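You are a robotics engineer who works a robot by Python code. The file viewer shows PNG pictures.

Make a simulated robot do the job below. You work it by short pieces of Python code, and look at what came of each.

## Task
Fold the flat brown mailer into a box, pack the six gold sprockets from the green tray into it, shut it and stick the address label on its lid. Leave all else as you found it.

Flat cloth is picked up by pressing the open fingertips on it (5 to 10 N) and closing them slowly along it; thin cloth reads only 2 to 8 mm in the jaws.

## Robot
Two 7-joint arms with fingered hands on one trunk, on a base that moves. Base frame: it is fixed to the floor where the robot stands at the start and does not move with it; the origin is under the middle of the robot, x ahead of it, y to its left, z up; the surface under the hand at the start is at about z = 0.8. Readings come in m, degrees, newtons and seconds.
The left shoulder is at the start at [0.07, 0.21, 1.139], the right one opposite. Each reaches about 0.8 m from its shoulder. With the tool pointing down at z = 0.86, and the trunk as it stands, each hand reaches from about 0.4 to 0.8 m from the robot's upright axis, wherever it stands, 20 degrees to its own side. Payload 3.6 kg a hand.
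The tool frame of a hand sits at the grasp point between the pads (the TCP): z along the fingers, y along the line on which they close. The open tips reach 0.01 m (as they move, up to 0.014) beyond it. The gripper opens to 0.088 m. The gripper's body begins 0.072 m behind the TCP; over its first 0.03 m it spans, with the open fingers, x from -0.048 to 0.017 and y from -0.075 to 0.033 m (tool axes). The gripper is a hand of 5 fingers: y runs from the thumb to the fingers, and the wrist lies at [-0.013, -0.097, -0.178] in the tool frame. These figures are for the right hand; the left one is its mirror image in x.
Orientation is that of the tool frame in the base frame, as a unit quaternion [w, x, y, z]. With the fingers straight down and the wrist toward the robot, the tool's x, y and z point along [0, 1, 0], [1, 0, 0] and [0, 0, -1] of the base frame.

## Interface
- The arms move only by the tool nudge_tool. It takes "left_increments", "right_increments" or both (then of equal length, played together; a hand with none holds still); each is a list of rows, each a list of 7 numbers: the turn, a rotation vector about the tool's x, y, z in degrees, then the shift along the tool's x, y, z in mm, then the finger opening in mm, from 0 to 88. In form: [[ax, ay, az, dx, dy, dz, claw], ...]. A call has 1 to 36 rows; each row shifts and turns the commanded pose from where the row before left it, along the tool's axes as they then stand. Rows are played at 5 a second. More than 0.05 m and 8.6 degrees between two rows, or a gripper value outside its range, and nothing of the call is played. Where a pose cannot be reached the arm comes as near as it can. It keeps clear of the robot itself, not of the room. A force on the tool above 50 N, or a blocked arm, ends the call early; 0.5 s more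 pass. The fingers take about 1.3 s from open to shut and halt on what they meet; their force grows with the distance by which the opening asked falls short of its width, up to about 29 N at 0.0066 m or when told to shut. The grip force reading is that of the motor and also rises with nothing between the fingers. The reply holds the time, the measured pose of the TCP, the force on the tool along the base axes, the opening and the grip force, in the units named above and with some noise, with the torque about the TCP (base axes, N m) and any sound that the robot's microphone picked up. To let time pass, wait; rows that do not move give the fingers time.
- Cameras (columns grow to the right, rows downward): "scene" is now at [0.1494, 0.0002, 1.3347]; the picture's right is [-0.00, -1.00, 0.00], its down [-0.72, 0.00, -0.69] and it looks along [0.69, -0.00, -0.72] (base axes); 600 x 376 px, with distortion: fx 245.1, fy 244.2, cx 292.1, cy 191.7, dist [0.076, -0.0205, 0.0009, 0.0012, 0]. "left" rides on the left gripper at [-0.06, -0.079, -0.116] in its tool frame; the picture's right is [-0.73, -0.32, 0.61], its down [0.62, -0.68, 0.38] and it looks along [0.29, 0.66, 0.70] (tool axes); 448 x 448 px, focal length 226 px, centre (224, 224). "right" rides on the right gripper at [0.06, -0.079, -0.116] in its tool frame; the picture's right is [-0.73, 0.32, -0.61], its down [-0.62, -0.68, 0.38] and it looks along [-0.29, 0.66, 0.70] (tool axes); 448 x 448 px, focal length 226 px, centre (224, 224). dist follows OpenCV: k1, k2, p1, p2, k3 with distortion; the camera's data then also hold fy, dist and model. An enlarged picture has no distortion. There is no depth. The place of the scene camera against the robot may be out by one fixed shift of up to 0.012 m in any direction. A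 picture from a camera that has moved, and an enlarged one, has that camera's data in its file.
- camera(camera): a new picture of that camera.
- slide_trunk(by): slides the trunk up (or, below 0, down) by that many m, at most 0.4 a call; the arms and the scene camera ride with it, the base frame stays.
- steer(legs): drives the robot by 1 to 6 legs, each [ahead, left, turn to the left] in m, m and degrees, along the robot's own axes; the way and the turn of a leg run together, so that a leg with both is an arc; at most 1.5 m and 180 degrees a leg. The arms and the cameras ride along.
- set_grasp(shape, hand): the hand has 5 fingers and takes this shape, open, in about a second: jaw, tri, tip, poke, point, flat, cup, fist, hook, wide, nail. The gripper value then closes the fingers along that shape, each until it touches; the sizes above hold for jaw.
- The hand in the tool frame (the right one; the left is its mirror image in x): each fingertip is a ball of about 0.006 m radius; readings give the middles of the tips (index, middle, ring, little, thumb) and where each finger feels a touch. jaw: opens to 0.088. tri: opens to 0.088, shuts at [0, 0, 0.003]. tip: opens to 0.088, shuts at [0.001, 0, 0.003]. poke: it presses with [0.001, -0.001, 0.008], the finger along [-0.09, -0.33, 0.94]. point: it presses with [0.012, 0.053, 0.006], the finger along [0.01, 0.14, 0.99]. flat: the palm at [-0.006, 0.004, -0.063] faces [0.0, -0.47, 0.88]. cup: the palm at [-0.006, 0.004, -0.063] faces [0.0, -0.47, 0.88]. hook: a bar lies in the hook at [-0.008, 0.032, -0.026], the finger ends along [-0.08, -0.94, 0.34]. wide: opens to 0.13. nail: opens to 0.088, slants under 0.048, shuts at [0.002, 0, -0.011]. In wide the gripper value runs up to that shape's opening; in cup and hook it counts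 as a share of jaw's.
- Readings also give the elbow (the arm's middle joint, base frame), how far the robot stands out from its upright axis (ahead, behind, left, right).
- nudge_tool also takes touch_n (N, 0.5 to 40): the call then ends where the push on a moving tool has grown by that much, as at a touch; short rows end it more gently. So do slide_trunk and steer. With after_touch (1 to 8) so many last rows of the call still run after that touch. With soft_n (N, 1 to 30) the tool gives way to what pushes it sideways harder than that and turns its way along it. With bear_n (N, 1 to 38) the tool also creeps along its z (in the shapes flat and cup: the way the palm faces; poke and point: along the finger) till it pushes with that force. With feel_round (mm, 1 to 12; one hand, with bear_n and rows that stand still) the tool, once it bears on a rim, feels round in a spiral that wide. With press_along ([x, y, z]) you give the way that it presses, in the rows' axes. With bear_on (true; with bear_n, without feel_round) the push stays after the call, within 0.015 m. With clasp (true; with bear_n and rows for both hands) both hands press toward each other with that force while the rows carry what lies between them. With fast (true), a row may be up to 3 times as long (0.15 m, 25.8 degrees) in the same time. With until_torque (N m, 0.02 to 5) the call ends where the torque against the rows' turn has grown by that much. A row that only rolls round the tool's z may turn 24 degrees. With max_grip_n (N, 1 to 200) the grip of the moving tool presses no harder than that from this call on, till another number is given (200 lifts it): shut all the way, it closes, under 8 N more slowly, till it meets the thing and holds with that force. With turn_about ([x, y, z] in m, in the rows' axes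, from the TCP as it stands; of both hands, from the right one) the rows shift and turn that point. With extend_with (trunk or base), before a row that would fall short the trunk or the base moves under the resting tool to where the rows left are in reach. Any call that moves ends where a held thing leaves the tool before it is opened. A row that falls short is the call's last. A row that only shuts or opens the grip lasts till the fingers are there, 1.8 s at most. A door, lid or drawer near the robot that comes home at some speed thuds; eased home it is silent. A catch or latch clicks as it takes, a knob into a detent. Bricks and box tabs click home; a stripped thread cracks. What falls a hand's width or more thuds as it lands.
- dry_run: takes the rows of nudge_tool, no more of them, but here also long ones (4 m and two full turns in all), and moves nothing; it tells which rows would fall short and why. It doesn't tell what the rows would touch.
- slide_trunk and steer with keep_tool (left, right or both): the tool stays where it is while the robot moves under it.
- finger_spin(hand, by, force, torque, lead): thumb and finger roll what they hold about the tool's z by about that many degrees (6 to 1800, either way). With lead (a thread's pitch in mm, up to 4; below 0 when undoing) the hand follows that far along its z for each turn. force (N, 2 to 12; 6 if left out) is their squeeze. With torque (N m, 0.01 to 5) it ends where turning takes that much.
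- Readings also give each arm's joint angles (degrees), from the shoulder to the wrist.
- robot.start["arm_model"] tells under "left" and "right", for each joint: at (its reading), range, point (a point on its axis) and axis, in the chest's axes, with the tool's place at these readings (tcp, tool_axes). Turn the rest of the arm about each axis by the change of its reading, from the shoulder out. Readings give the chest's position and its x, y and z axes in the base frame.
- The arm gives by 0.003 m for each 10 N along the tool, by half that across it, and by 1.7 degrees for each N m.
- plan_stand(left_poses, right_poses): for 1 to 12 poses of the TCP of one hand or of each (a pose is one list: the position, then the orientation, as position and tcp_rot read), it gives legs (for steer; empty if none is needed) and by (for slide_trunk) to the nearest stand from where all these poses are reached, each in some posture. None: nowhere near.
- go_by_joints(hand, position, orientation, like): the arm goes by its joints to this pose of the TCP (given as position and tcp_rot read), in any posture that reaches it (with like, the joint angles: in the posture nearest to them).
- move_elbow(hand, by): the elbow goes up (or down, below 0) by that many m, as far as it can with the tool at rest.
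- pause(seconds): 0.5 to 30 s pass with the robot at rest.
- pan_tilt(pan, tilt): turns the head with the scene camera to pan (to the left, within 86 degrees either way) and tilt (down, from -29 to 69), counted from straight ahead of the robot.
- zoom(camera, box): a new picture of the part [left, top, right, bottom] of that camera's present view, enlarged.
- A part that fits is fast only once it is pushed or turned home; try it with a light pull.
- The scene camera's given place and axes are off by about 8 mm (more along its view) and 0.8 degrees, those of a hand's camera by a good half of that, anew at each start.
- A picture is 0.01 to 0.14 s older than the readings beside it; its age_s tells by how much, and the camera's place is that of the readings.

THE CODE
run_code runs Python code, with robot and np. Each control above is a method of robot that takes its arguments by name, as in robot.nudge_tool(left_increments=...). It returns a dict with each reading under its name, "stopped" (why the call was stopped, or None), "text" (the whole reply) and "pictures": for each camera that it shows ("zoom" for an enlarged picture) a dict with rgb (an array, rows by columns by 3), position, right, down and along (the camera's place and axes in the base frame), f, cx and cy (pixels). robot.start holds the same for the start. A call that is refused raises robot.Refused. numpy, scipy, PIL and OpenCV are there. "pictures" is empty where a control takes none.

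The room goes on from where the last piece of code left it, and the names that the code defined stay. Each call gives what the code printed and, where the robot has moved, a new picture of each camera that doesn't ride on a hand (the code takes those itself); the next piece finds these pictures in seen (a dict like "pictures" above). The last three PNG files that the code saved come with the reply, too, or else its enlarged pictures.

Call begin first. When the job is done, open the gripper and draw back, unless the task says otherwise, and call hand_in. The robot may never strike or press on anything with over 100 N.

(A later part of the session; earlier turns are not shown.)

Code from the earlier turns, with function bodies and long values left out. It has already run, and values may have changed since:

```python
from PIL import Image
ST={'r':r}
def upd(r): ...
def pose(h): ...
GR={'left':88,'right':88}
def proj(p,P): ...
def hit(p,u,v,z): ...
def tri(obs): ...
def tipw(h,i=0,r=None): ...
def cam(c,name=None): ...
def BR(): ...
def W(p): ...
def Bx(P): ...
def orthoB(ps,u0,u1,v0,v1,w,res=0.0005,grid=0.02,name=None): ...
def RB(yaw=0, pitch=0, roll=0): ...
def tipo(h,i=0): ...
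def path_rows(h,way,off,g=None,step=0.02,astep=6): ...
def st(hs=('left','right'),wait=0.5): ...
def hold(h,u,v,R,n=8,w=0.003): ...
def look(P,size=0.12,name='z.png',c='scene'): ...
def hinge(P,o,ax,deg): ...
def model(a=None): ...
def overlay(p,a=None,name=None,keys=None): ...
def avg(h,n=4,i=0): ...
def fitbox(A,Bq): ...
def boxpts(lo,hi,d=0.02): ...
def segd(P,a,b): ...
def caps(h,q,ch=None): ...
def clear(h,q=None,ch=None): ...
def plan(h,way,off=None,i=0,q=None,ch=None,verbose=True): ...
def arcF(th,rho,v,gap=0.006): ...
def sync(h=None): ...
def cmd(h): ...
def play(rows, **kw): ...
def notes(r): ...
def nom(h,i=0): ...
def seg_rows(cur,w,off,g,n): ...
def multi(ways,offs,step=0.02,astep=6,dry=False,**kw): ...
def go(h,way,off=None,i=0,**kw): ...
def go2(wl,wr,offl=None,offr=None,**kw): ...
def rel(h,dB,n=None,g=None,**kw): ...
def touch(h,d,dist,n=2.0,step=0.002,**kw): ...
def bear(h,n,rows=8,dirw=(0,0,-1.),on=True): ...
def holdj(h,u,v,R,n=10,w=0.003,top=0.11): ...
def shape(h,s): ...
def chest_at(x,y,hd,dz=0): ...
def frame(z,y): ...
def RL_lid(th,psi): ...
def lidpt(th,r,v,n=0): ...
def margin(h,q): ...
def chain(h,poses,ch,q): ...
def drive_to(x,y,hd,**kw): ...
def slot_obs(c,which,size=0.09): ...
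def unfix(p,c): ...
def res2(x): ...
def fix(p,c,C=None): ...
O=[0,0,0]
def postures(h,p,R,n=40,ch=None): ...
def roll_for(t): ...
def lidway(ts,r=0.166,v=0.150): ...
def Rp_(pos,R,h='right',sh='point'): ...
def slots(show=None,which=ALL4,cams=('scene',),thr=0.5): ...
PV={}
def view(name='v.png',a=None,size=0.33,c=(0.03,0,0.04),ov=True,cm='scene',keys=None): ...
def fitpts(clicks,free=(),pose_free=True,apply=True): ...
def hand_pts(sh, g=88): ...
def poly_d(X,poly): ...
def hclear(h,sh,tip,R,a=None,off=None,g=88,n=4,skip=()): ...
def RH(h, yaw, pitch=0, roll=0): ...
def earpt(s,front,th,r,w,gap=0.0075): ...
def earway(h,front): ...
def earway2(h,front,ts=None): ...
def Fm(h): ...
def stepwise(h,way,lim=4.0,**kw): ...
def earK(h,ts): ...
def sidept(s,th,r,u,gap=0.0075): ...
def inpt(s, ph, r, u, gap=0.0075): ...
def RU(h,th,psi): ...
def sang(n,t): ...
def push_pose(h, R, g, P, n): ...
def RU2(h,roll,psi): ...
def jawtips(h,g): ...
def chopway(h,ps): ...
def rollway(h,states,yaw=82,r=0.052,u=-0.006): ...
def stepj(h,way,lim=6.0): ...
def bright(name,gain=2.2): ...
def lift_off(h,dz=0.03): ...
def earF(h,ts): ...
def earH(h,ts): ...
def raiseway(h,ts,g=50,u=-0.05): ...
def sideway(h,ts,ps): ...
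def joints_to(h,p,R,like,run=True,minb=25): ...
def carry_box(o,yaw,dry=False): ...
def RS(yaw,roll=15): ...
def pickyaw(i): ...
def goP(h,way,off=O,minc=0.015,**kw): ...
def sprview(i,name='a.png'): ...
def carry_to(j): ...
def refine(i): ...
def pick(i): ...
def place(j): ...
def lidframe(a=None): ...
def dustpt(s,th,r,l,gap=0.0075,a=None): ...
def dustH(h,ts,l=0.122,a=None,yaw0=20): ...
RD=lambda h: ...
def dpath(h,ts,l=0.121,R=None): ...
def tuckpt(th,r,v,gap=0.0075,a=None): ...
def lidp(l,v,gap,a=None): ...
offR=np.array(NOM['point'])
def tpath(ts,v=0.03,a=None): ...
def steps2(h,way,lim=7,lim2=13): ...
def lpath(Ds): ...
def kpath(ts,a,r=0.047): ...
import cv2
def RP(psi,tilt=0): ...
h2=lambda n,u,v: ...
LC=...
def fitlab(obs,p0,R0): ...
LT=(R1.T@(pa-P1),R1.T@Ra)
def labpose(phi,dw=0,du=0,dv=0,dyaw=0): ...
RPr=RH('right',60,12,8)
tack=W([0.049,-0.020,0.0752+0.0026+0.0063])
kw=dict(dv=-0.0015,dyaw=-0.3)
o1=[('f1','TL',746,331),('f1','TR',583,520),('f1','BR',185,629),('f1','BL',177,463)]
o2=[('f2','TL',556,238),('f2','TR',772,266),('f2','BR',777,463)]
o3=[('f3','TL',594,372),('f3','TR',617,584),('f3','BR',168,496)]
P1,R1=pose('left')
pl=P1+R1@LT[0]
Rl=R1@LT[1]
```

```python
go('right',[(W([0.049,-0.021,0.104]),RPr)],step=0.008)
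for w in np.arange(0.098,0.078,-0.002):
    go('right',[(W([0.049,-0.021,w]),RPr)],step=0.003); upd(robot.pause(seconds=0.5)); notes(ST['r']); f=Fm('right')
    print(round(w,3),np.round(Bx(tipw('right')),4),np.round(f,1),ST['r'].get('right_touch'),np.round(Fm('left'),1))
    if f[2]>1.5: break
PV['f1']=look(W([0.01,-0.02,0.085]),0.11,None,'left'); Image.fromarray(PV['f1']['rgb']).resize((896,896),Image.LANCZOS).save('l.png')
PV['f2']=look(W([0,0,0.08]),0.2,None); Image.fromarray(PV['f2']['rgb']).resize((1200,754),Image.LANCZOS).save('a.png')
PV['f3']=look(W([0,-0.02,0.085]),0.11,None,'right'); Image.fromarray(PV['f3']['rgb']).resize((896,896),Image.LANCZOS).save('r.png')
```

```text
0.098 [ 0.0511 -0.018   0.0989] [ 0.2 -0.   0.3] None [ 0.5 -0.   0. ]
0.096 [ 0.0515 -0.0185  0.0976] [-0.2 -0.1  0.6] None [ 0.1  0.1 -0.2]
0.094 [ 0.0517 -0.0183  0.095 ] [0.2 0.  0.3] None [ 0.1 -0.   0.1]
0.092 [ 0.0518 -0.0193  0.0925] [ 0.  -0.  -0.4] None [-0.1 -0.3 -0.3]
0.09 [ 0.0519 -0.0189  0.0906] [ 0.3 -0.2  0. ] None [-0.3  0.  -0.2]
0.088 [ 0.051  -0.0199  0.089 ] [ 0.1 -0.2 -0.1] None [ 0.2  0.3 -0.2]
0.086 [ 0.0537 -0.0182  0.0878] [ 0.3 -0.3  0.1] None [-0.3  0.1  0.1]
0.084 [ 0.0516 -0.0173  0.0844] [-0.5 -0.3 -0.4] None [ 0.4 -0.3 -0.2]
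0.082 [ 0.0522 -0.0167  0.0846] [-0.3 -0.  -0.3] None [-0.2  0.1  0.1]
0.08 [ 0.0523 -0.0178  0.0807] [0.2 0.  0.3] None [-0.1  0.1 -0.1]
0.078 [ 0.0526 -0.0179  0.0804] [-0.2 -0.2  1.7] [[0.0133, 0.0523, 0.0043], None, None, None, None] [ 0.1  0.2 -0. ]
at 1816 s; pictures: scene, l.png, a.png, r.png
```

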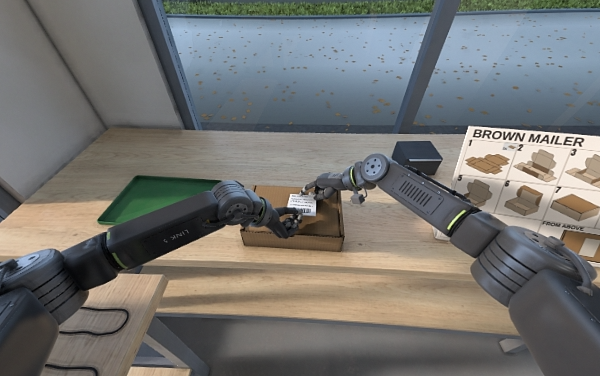

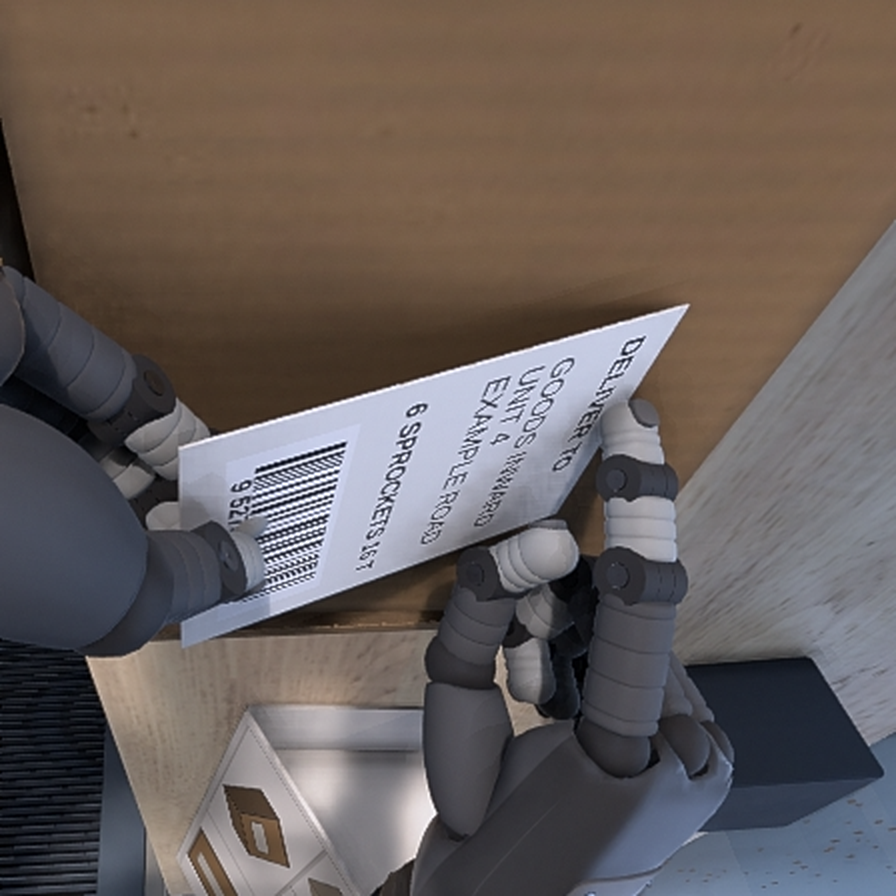

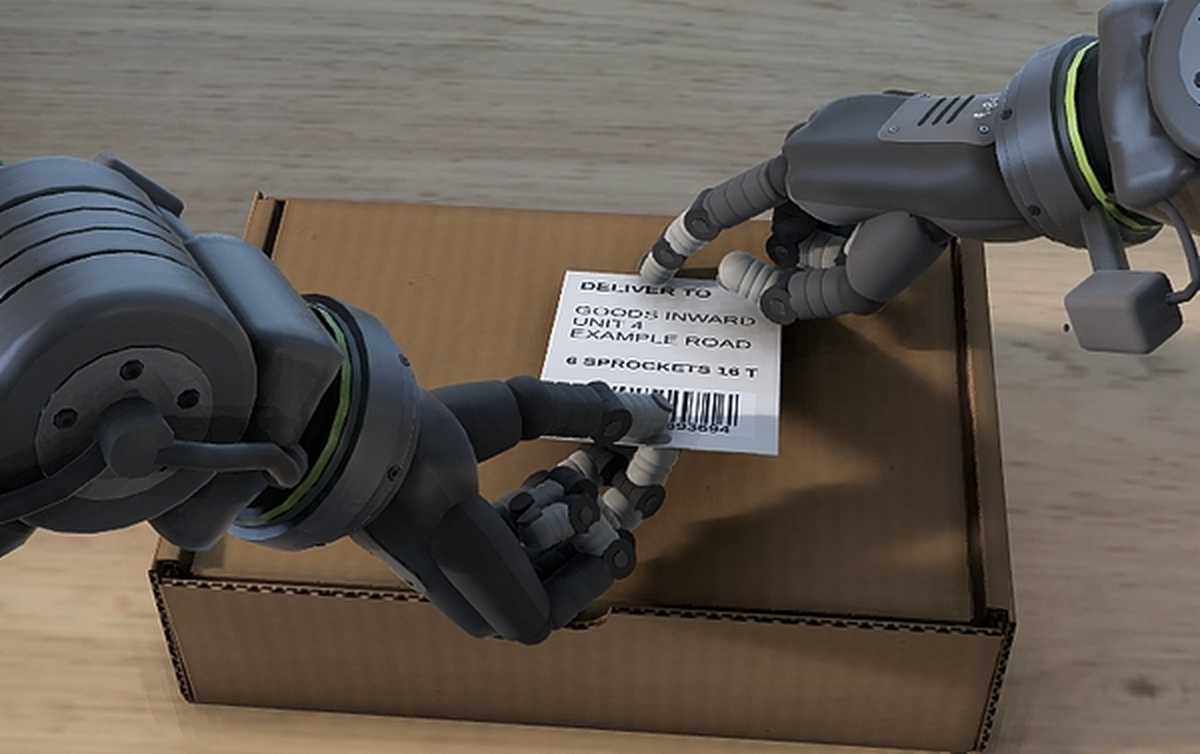

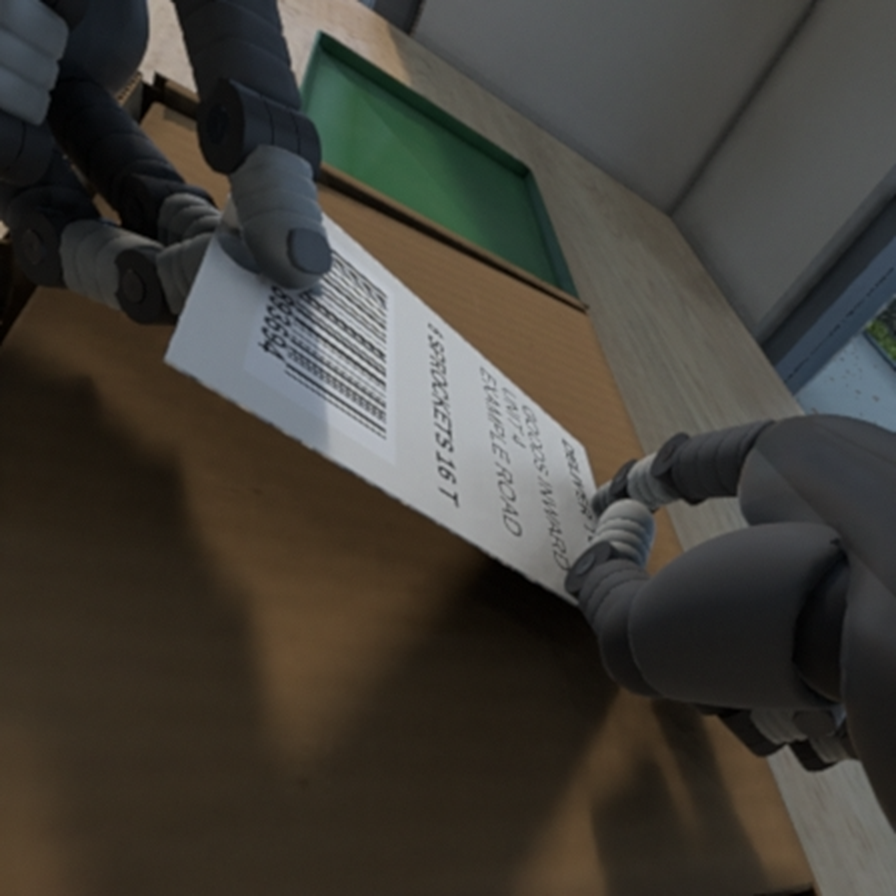

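```python
o1=[('f1','TL',689,304),('f1','BR',184,647),('f1','BL',178,448),('f1','TR',546,517)]; o2=[('f2','TL',567,270),('f2','BR',778,455)]; o3=[('f3','TL',582,444),('f3','BR',165,360)]
for o_ in (o1,o1[:3]+o2+o3):
    p_,R_=fitlab(o_,pl,Rl); print([np.round(Bx(p_+R_@LC[k]),4) for k in LC])
for k in ('TL','BR'):
    X,e=tri([h2(n,u,v) for n,kk,u,v in o1+o2+o3 if kk==k]); print(k,np.round(Bx(X),4),np.round(e,4))
print('f2 TL on lid',np.round(Bx(hit(*h2('f2',567,270),0.8005+0.0755)),4))
for k,a in (('BL',(260,194)),('FR',(1016,624)),('FL',(149,572))): print(k,np.round(Bx(hit(*h2('f2',*a),0.8005+0.0755)),4))
Image.new('RGB',(8,8)).save('n.png')
```

```text
label [0.4163 0.2413 0.8941] ypr [-3.4 19.1  0.3] res [1.6 2.4 1.  3.2]
[array([0.0562, 0.012 , 0.0752]), array([ 0.0528, -0.0639,  0.0747]), array([-0.0548, -0.0593,  0.112 ]), array([-0.0514,  0.0166,  0.1124])]
label [0.4161 0.2436 0.8948] ypr [-2.9 19.6  1.1] res [3.5 2.5 0.4 1.7 3.4 2.6 1.1]
[array([0.0556, 0.0149, 0.0759]), array([ 0.0526, -0.0611,  0.0745]), array([-0.0548, -0.0575,  0.1126]), array([-0.0518,  0.0184,  0.1141])]
TL [0.0536 0.0149 0.0772] [0.0007 0.0007 0.0001]
BR [-0.0546 -0.0567  0.112 ] [0.0014 0.0015 0.0002]
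f2 TL on lid [0.0543 0.0152 0.0755]
BL [0.0874 0.1304 0.0755]
FR [-0.0877 -0.1295  0.0755]
FL [-0.0835  0.1347  0.0755]
at 1816 s; pictures: n.png
```

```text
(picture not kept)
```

```python
go('right',[(W([0.046,-0.023,0.086]),RPr),(W([0.040,-0.024,0.088]),RPr),(W([0.040,-0.024,0.083]),RPr)],step=0.003)
r=play({'right':[[0,0,0,0,0,0,GR['right']]]*8},bear_n=2.5,bear_on=True); st()
r=play({'left':[[0,0,0,0,0,0,g] for g in (4,8,12,12,12)]}); print(r['stopped']); st()
print(ST['r']['left_opening'])
PV['f1']=look(W([0.01,-0.02,0.085]),0.11,None,'left'); Image.fromarray(PV['f1']['rgb']).resize((896,896),Image.LANCZOS).save('l.png')
PV['f2']=look(W([0,0,0.08]),0.2,None); Image.fromarray(PV['f2']['rgb']).resize((1200,754),Image.LANCZOS).save('a.png')
PV['f3']=look(W([-0.01,-0.02,0.085]),0.11,None,'right'); Image.fromarray(PV['f3']['rgb']).resize((896,896),Image.LANCZOS).save('r.png')
```

```text
left tip [-0.0399 -0.0133  0.1028] th [-0.0424 -0.0172  0.1131] F [-0.01  0.33 -0.23] touch [[-0.0072, -0.0004, 0.0037], [0.008, -0.0008, 0.002], None, None, [0.0, -0.0012, 0.0014]] J [  57   37  -71   99 -108   49    8]
right tip [ 0.0441 -0.0195  0.0828] th [ 0.0282 -0.0462  0.0996] F [-0.09  0.11  2.04] touch [[0.0113, 0.0509, 0.0043], None, None, None, None] J [ 66  25 -73  60 104 -45 -40]
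None
left tip [-0.0422 -0.0127  0.0947] th [-0.0403 -0.0162  0.1194] F [ 0.13 -0.26 -0.1 ] touch None J [  57   37  -71   99 -108   49    8]
right tip [ 0.0433 -0.0191  0.0825] th [ 0.0283 -0.0465  0.0992] F [-0.27 -0.68  1.99] touch [[0.0117, 0.0511, 0.0039], None, None, None, None] J [ 66  25 -73  60 104 -45 -40]
0.0131
at 1823 s; pictures: scene, l.png, a.png, r.png
```

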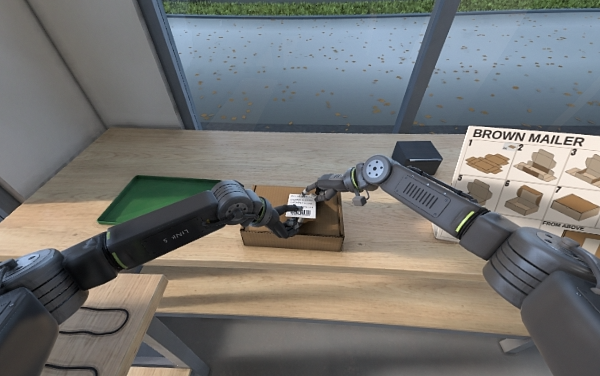

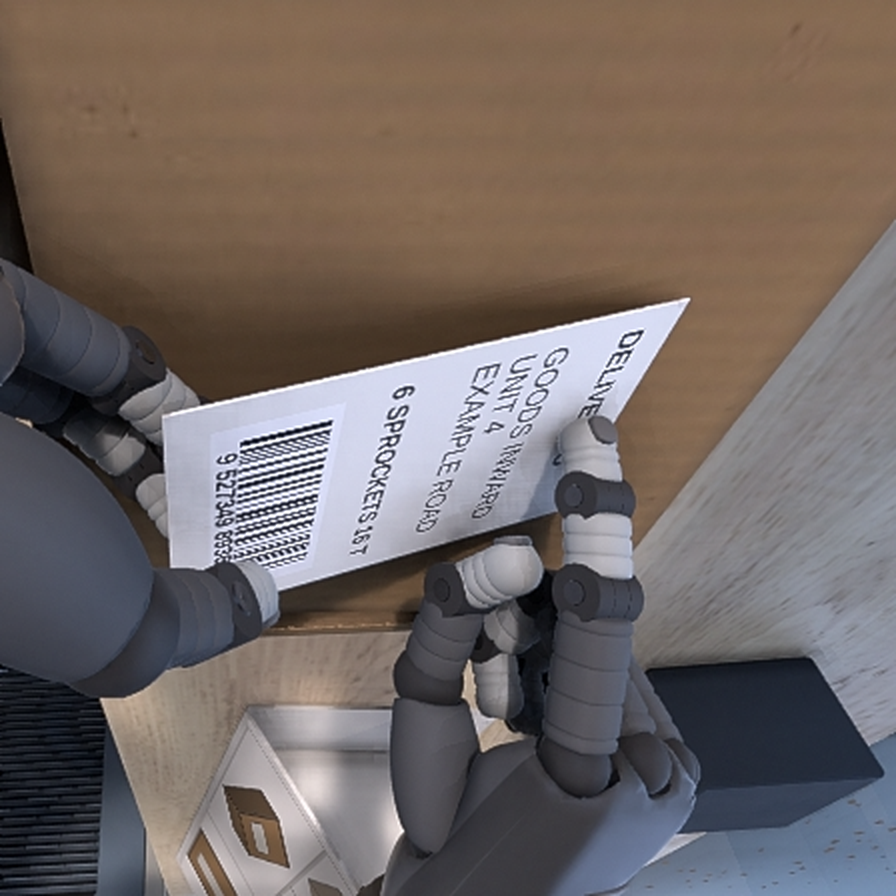

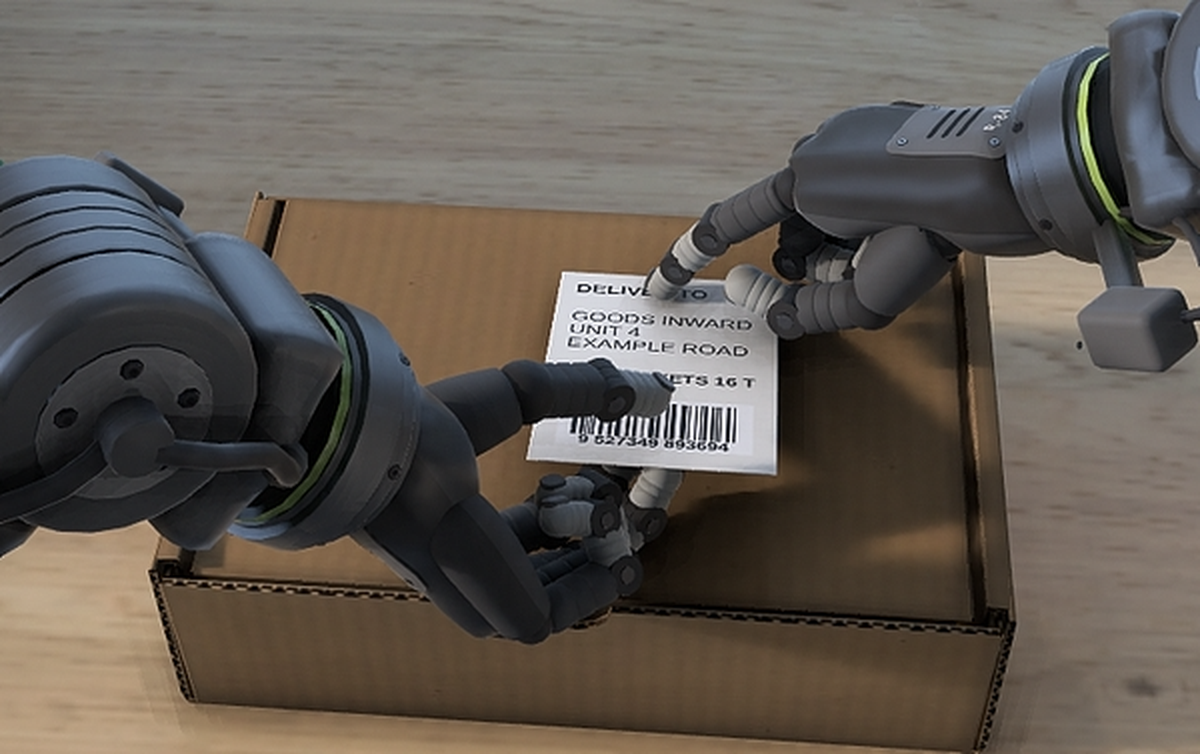

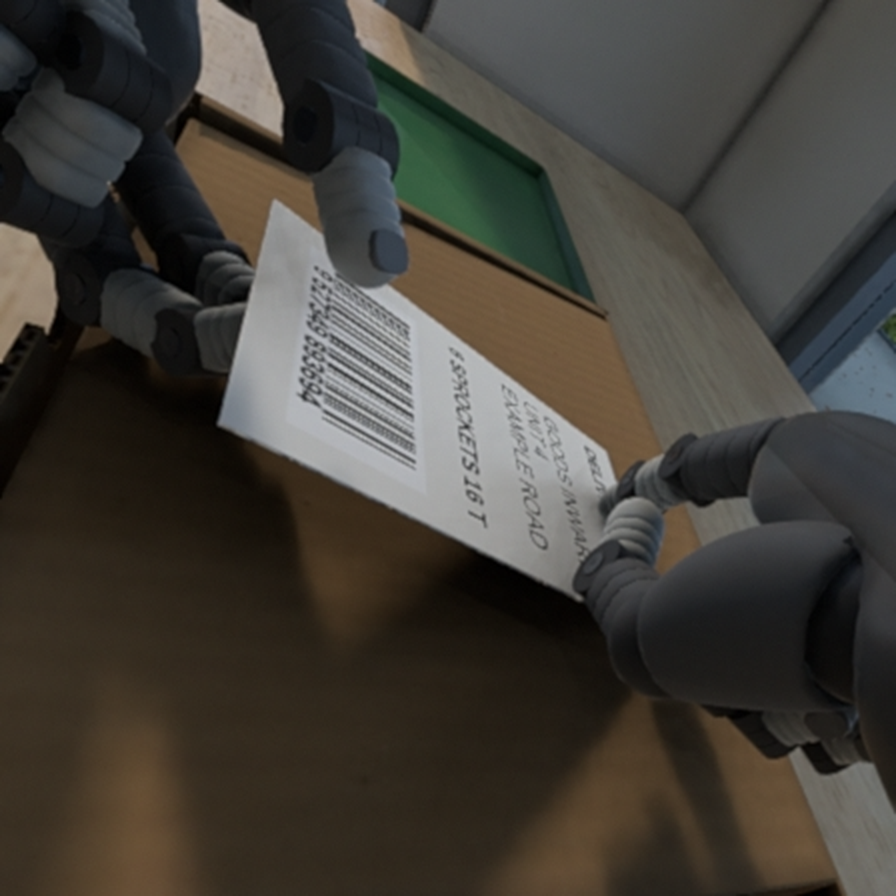

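```python
r=rel('left',[-0.032,0,0.003],16); st()
rel('left',[-0.02,0.02,0.04],4); st(['right'])
PV['f1']=look(W([0.0,-0.02,0.075]),0.11,None,'left'); Image.fromarray(PV['f1']['rgb']).resize((896,896),Image.LANCZOS).save('l.png')
PV['f2']=look(W([0,0,0.08]),0.2,None); Image.fromarray(PV['f2']['rgb']).resize((1200,754),Image.LANCZOS).save('a.png')
PV['f3']=look(W([-0.01,-0.02,0.08]),0.11,None,'right'); Image.fromarray(PV['f3']['rgb']).resize((896,896),Image.LANCZOS).save('r.png')
```

```text
left tip [-0.0746 -0.0132  0.0984] th [-0.0727 -0.0167  0.1231] F [0.17 0.22 0.01] touch None J [  56   41  -73  107 -113   48   15]
right tip [ 0.0433 -0.0187  0.0794] th [ 0.0289 -0.0459  0.0966] F [-0.26 -0.06  0.65] touch [[0.0112, 0.0531, 0.0049], None, None, None, None] J [ 65  24 -73  60 104 -45 -40]
right tip [ 0.044  -0.0182  0.0783] th [ 0.0286 -0.0444  0.0956] F [ 0.12 -0.08  2.55] touch [[0.0111, 0.052, 0.0045], None, None, None, None] J [ 65  24 -73  60 104 -45 -40]
at 1829 s; pictures: scene, l.png, a.png, r.png
```

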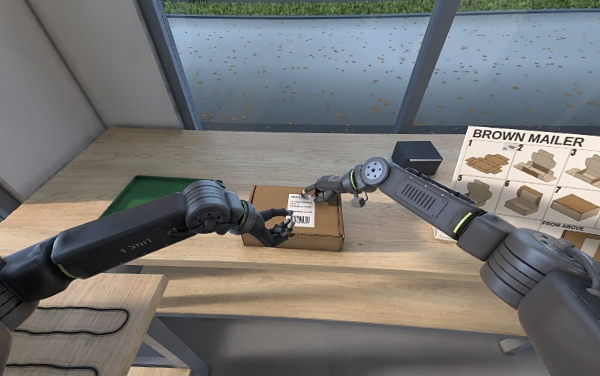

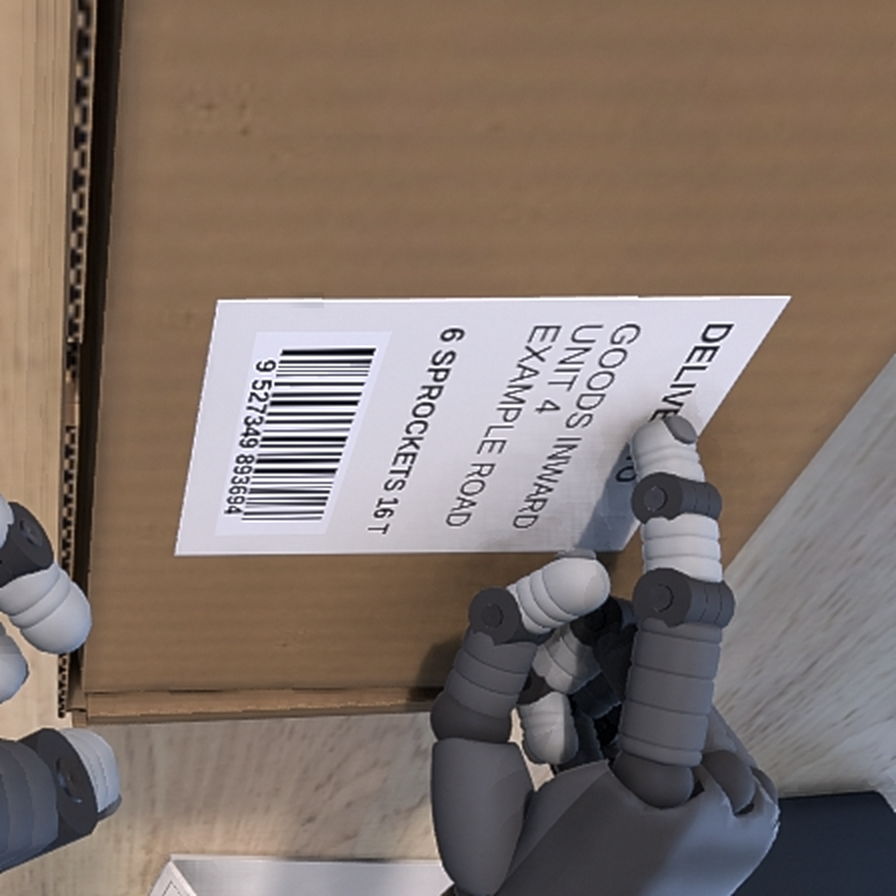

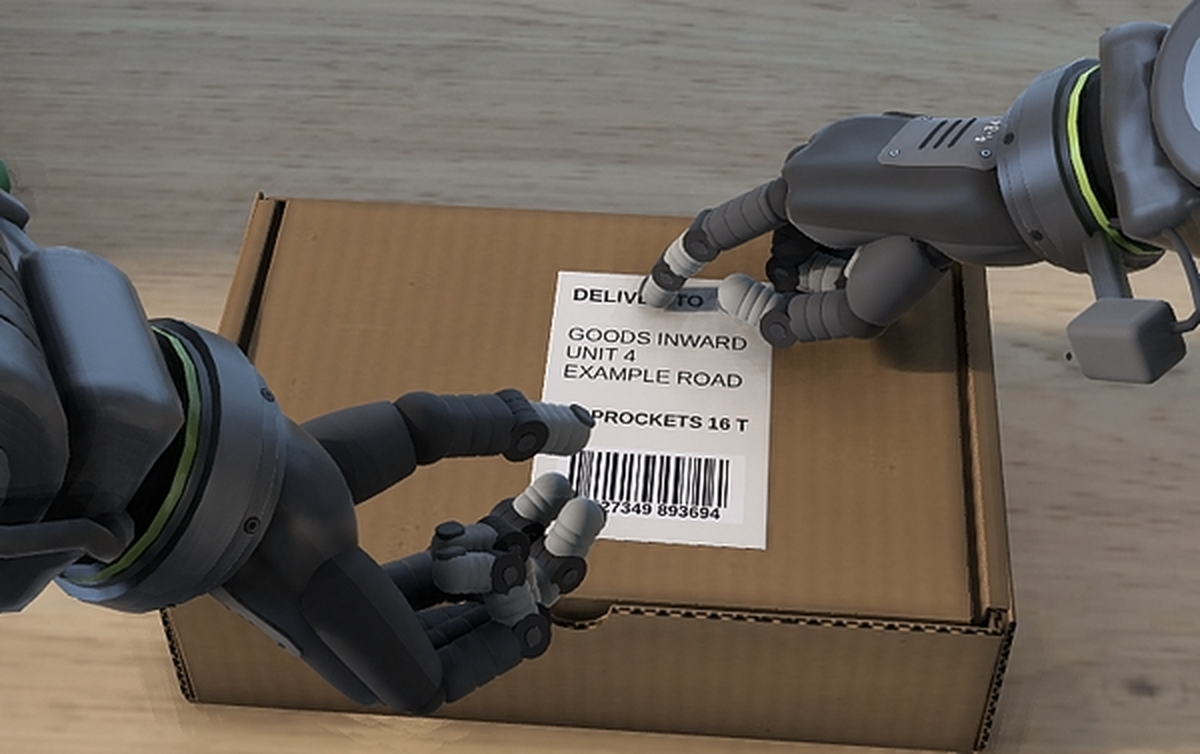

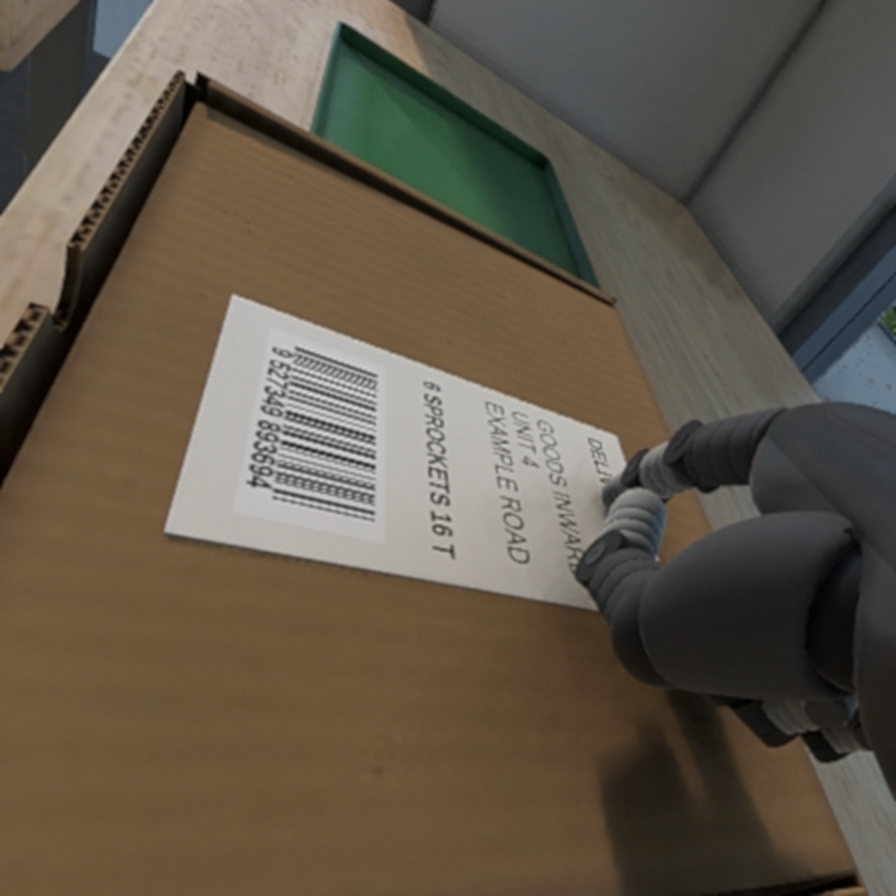

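```python
p,R=cmd('left'); goP('left',[(W([-0.06,0.12,0.19]),RP(-48))])
lift_off('right',0.04)
go('right',[(W([0.04,-0.12,0.15]),RPr)])
PV['f2']=look(W([0,0,0.08]),0.2,None); Image.fromarray(PV['f2']['rgb']).resize((1200,754),Image.LANCZOS).save('a.png')
PV['f3']=look(W([0.0,-0.02,0.08]),0.16,None,'right'); Image.fromarray(PV['f3']['rgb']).resize((896,896),Image.LANCZOS).save('r.png')
def labfind(p,w0=0.0735,slope=0.03):
    g=p['rgb'].astype(float); mx=g.max(2); mn=g.min(2); m=((mx-mn)<0.16*mx)&(mx>135)
    poly=np.array([proj(p,W([u,v,0.074])) for u,v in((.075,.04),(.075,-.08),(-.072,-.08),(-.072,.04))]).astype(np.int32)
    M=np.zeros(m.shape,np.uint8); cv2.fillPoly(M,[poly],1); m=(m&(M>0)).astype(np.uint8)
    cs,_=cv2.findContours(m,cv2.RETR_EXTERNAL,cv2.CHAIN_APPROX_NONE); c=max(cs,key=cv2.contourArea)[:,0]
    pts=[]
    for u,v in c:
        X=Bx(hit(p,u,v,0.8005+w0)); X=Bx(hit(p,u,v,0.8005+w0+slope*X[0])); pts.append(X[:2])
    (cx,cy),(a,b),ang=cv2.minAreaRect(np.float32(pts)*1000); ang=(ang+45)%90-45
    return np.round([cx,cy,a,b,ang],1)
print(labfind(PV['f2']),labfind(PV['f3']))
```

```text
[ -3.4 -18.1  76.1 114.1  -1.5] [ -2.1 -17.1  76.7 114.1  -1.6]
at 1835 s; pictures: scene, a.png, r.png
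```

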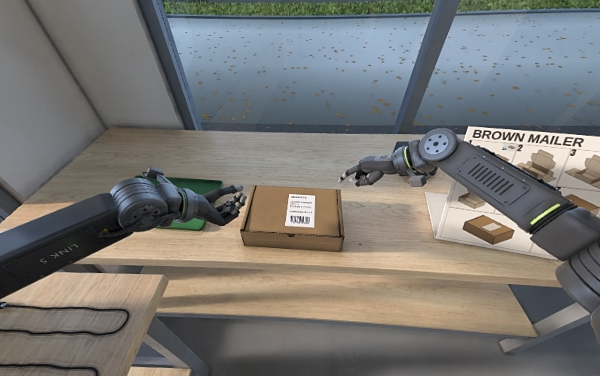

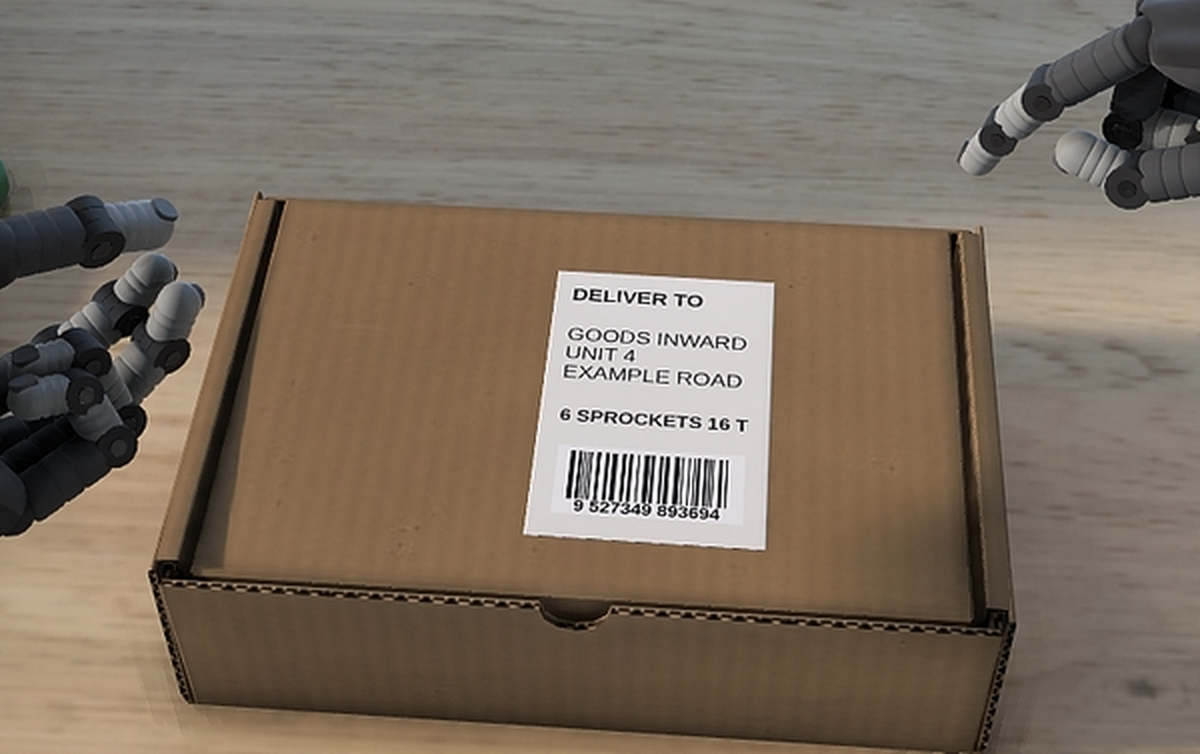

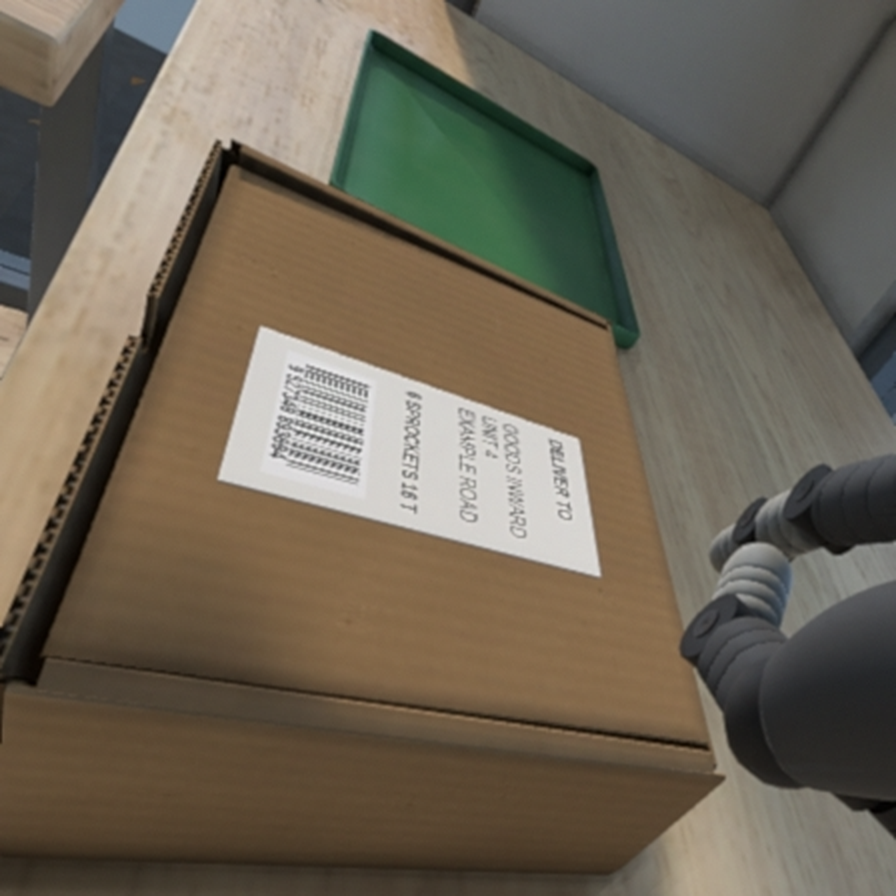

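```python
def pressat(u,v,n=8):
    w=0.0735+0.03*u+0.0062
    go('right',[(W([u,v,w+0.014]),RPr)],step=0.015)
    go('right',[(W([u,v,w+0.001]),RPr)],step=0.004)
    r=play({'right':[[0,0,0,0,0,0,GR['right']]]*10},bear_n=n,press_along=[float(a) for a in pose('right')[1].T@np.array([0,0,-1.])])
    f=Fm('right'); print((u,v),np.round(Bx(tipw('right')),4),np.round(f,1),r['stopped'])
    go('right',[(tipw('right')+[0,0,0.016],RPr)],step=0.005); upd(robot.pause(seconds=0.5)); sync('right')
go('right',[(W([-0.003,-0.04,0.12]),RPr)])
pressat(-0.004,-0.019)
PV['f2']=look(W([0,0,0.08]),0.2,'a.png')
for u,v in ((0.040,0.007),(0.040,-0.019),(0.040,-0.045),(-0.004,-0.045),(-0.047,-0.044),(-0.047,-0.018),(-0.047,0.008),(-0.004,0.008)): pressat(u,v)
go('right',[(W([0.0,-0.03,0.12]),RPr),(W([0.04,-0.12,0.15]),RPr)]); st(['right'])
PV['f2']=look(W([0,0,0.08]),0.2,None); Image.fromarray(PV['f2']['rgb']).resize((1200,754),Image.LANCZOS).save('a.png')
PV['f3']=look(W([0.0,-0.02,0.08]),0.16,None,'right'); Image.fromarray(PV['f3']['rgb']).resize((896,896),Image.LANCZOS).save('r.png')
print(labfind(PV['f2']),labfind(PV['f3']))
```

```text
(-0.004, -0.019) [-0.0036 -0.0187  0.0764] [-0.6 -1.2  4.7] None
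(0.04, 0.007) [0.0403 0.0099 0.0773] [-0.2 -1.7  4.8] None
(0.04, -0.019) [ 0.0425 -0.0174  0.0776] [-0.5 -0.9  5.3] None
(0.04, -0.045) [ 0.0417 -0.0421  0.0777] [-0.4 -1.6  5.5] None
(-0.004, -0.045) [-0.0042 -0.0438  0.0774] [-0.6 -1.1  4.7] None
(-0.047, -0.044) [-0.0451 -0.042   0.0748] [-0.1 -1.   5.2] None
(-0.047, -0.018) [-0.0455 -0.0152  0.0741] [-0.1 -1.3  5.1] None
(-0.047, 0.008) [-0.0471  0.0092  0.0746] [-0.7 -1.9  5.8] None
(-0.004, 0.008) [-0.0011  0.0102  0.0759] [-0.7 -1.7  5.4] None
right tip [ 0.0418 -0.1182  0.1509] th [ 0.0269 -0.1447  0.1685] F [ 0.24 -0.37 -0.37] touch None J [ 65  36 -59  67 101 -60 -40]
[ -3.5 -18.2  76.  114.2  -1.5] [ -3.  -17.9  76.  113.6  -1.5]
at 1898 s; pictures: scene, a.png, r.png
```

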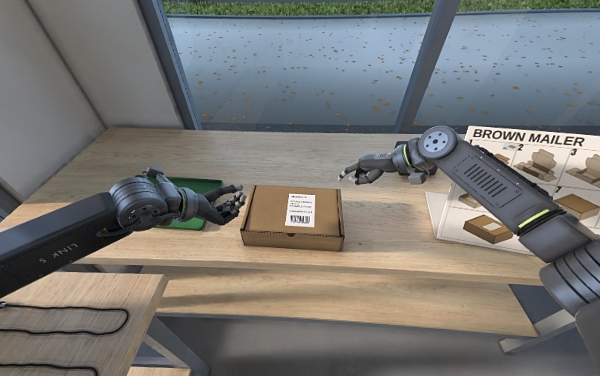

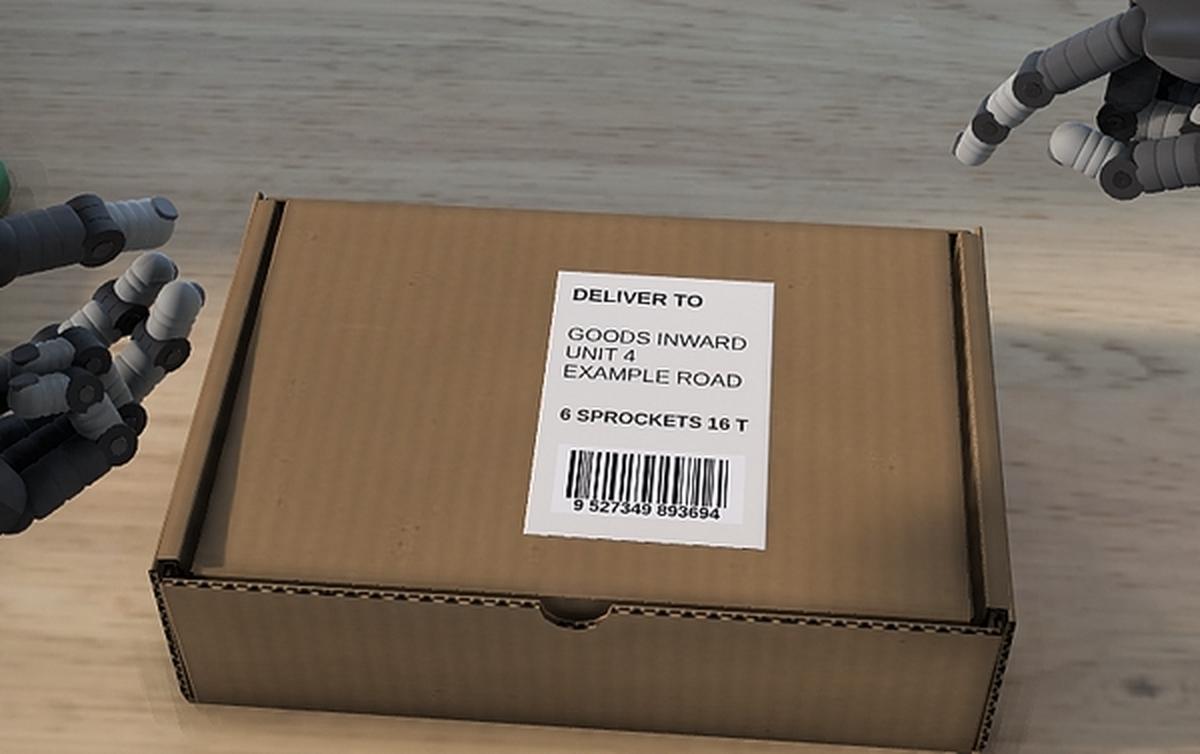

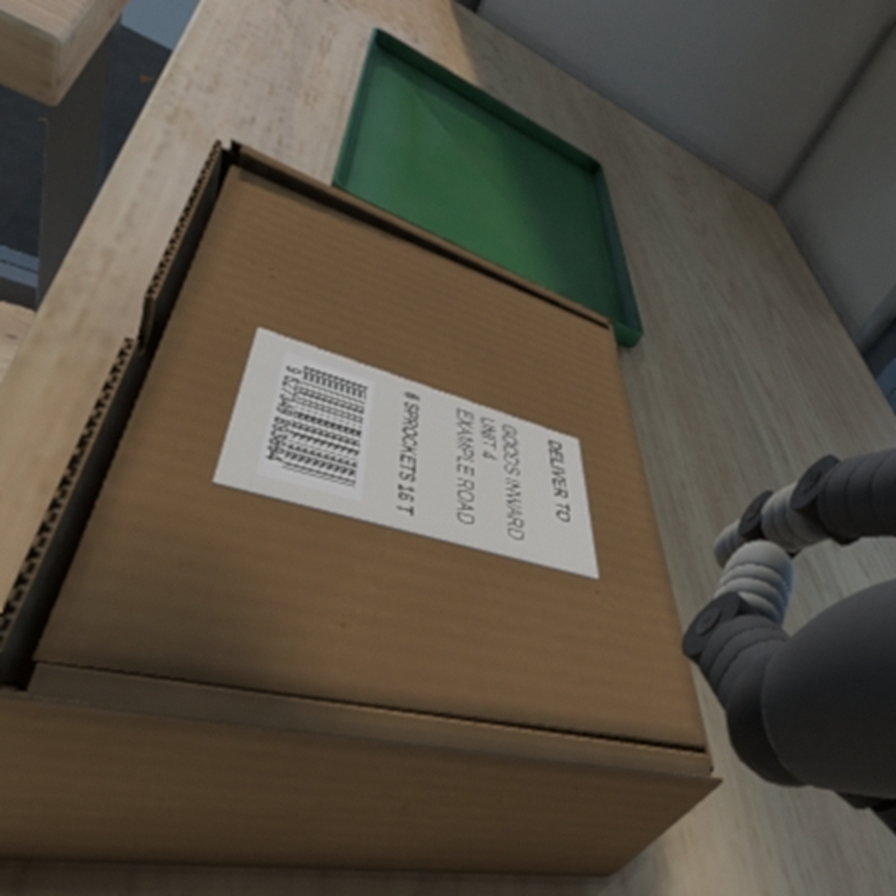

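```python
RW=RH('right',50,2,4)
goP('right',[(W([-0.004,-0.03,0.125]),RW),(W([-0.004,-0.020,0.092]),RW)],off=offR)
go('right',[(W([-0.004,-0.020,0.080]),RW)],step=0.004)
dn=[float(a) for a in pose('right')[1].T@np.array([0,0,-1.])]
r=play({'right':[[0,0,0,0,0,0,0]]*22},bear_n=12,press_along=dn); print('press',np.round(Bx(tipw('right')),4),np.round(Fm('right'),1),r['stopped'])
def wipe(pts,n=9):
    R=pose('right')[1]; cur=Bx(tipw('right'))[:2]; rows=[]
    for q in pts:
        q=np.array(q); k=max(1,int(np.ceil(np.linalg.norm(q-cur)/0.005))); d=(q-cur)/k
        dw=BR()@np.array([d[0],d[1],0.03*d[0]]); rows+=[[0,0,0,*[float(x) for x in R.T@dw*1000],0]]*k; cur=q
    r=play({'right':rows},bear_n=n,press_along=dn); print(pts[-1],np.round(Bx(tipw('right')),4),np.round(np.array(r['right_force'])@BR(),1),r['stopped']); return r
wipe([(0.016,-0.019)])
PV['f2']=look(W([0,0,0.08]),0.2,None); Image.fromarray(PV['f2']['rgb']).resize((1200,754),Image.LANCZOS).save('a.png')
```

```text
press [-0.0013 -0.0186  0.0771] [-1.6 -2.7 10.9] None
(0.016, -0.019) [ 0.0093 -0.0181  0.0793] [-5.3  0.7  9.7] None
at 1907 s; pictures: scene, a.png
```

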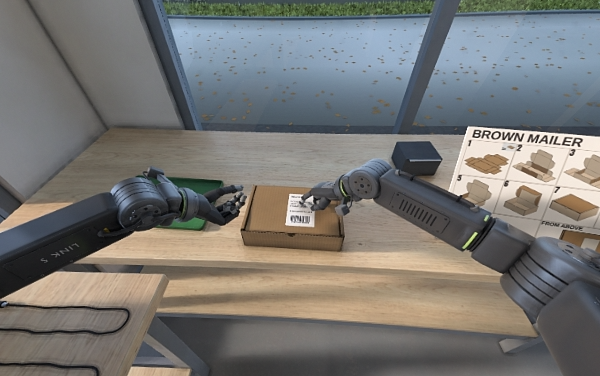

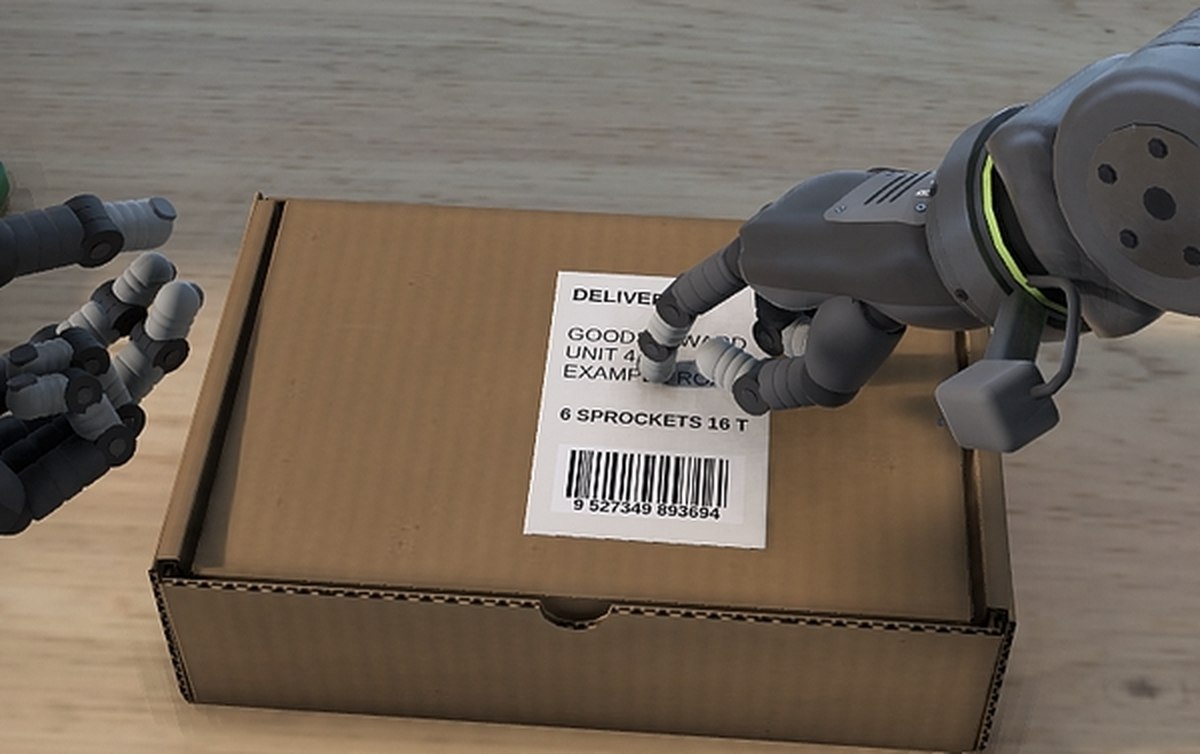

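```python
for q in ((0.045,-0.019),(0.043,0.011),(-0.050,0.011),(-0.048,-0.021),(-0.005,-0.019),(0.044,-0.047),(-0.050,-0.044)):
    r=wipe([q],n=7)
    if r['stopped']: break
go('right',[(tipw('right')+[0,0,0.02],RW)],step=0.005); upd(robot.pause(seconds=0.5)); sync('right')
goP('right',[(W([-0.02,-0.06,0.13]),RW),(W([0.04,-0.12,0.15]),RPr)],off=offR); st(['right'])
PV['f2']=look(W([0,0,0.08]),0.2,None); Image.fromarray(PV['f2']['rgb']).resize((1200,754),Image.LANCZOS).save('a.png')
PV['f3']=look(W([0.0,-0.02,0.08]),0.16,None,'right'); Image.fromarray(PV['f3']['rgb']).resize((896,896),Image.LANCZOS).save('r.png')
print(labfind(PV['f2']),labfind(PV['f3']))
```

```text
(0.045, -0.019) [ 0.0494 -0.0174  0.0786] [-2.9  0.4  6.6] None
(0.043, 0.011) [0.0469 0.0066 0.0796] [ 1.9 -2.7  5.7] None
(-0.05, 0.011) [-0.0506  0.0118  0.0758] [ 2.  -0.6  6.4] None
(-0.048, -0.021) [-0.0532 -0.0179  0.0763] [-1.   4.   7.4] None
(-0.005, -0.019) [-0.0004 -0.0229  0.0779] [-1.3 -1.1  4.4] None
(0.044, -0.047) [ 0.0416 -0.0443  0.0785] [-2.2  3.   8.8] None
(-0.05, -0.044) [-0.0472 -0.0464  0.0765] [ 2.2 -1.1  5.5] None
right tip [ 0.0418 -0.1202  0.1507] th [ 0.0271 -0.1459  0.1682] F [-0.05  0.02  0.13] touch None J [ 62  35 -55  67  99 -62 -40]
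[ -3.4 -18.2  76.  114.1  -1.5] [ -1.9 -16.5  76.7 114.5  -1.6]
at 1932 s; pictures: scene, a.png, r.png
```

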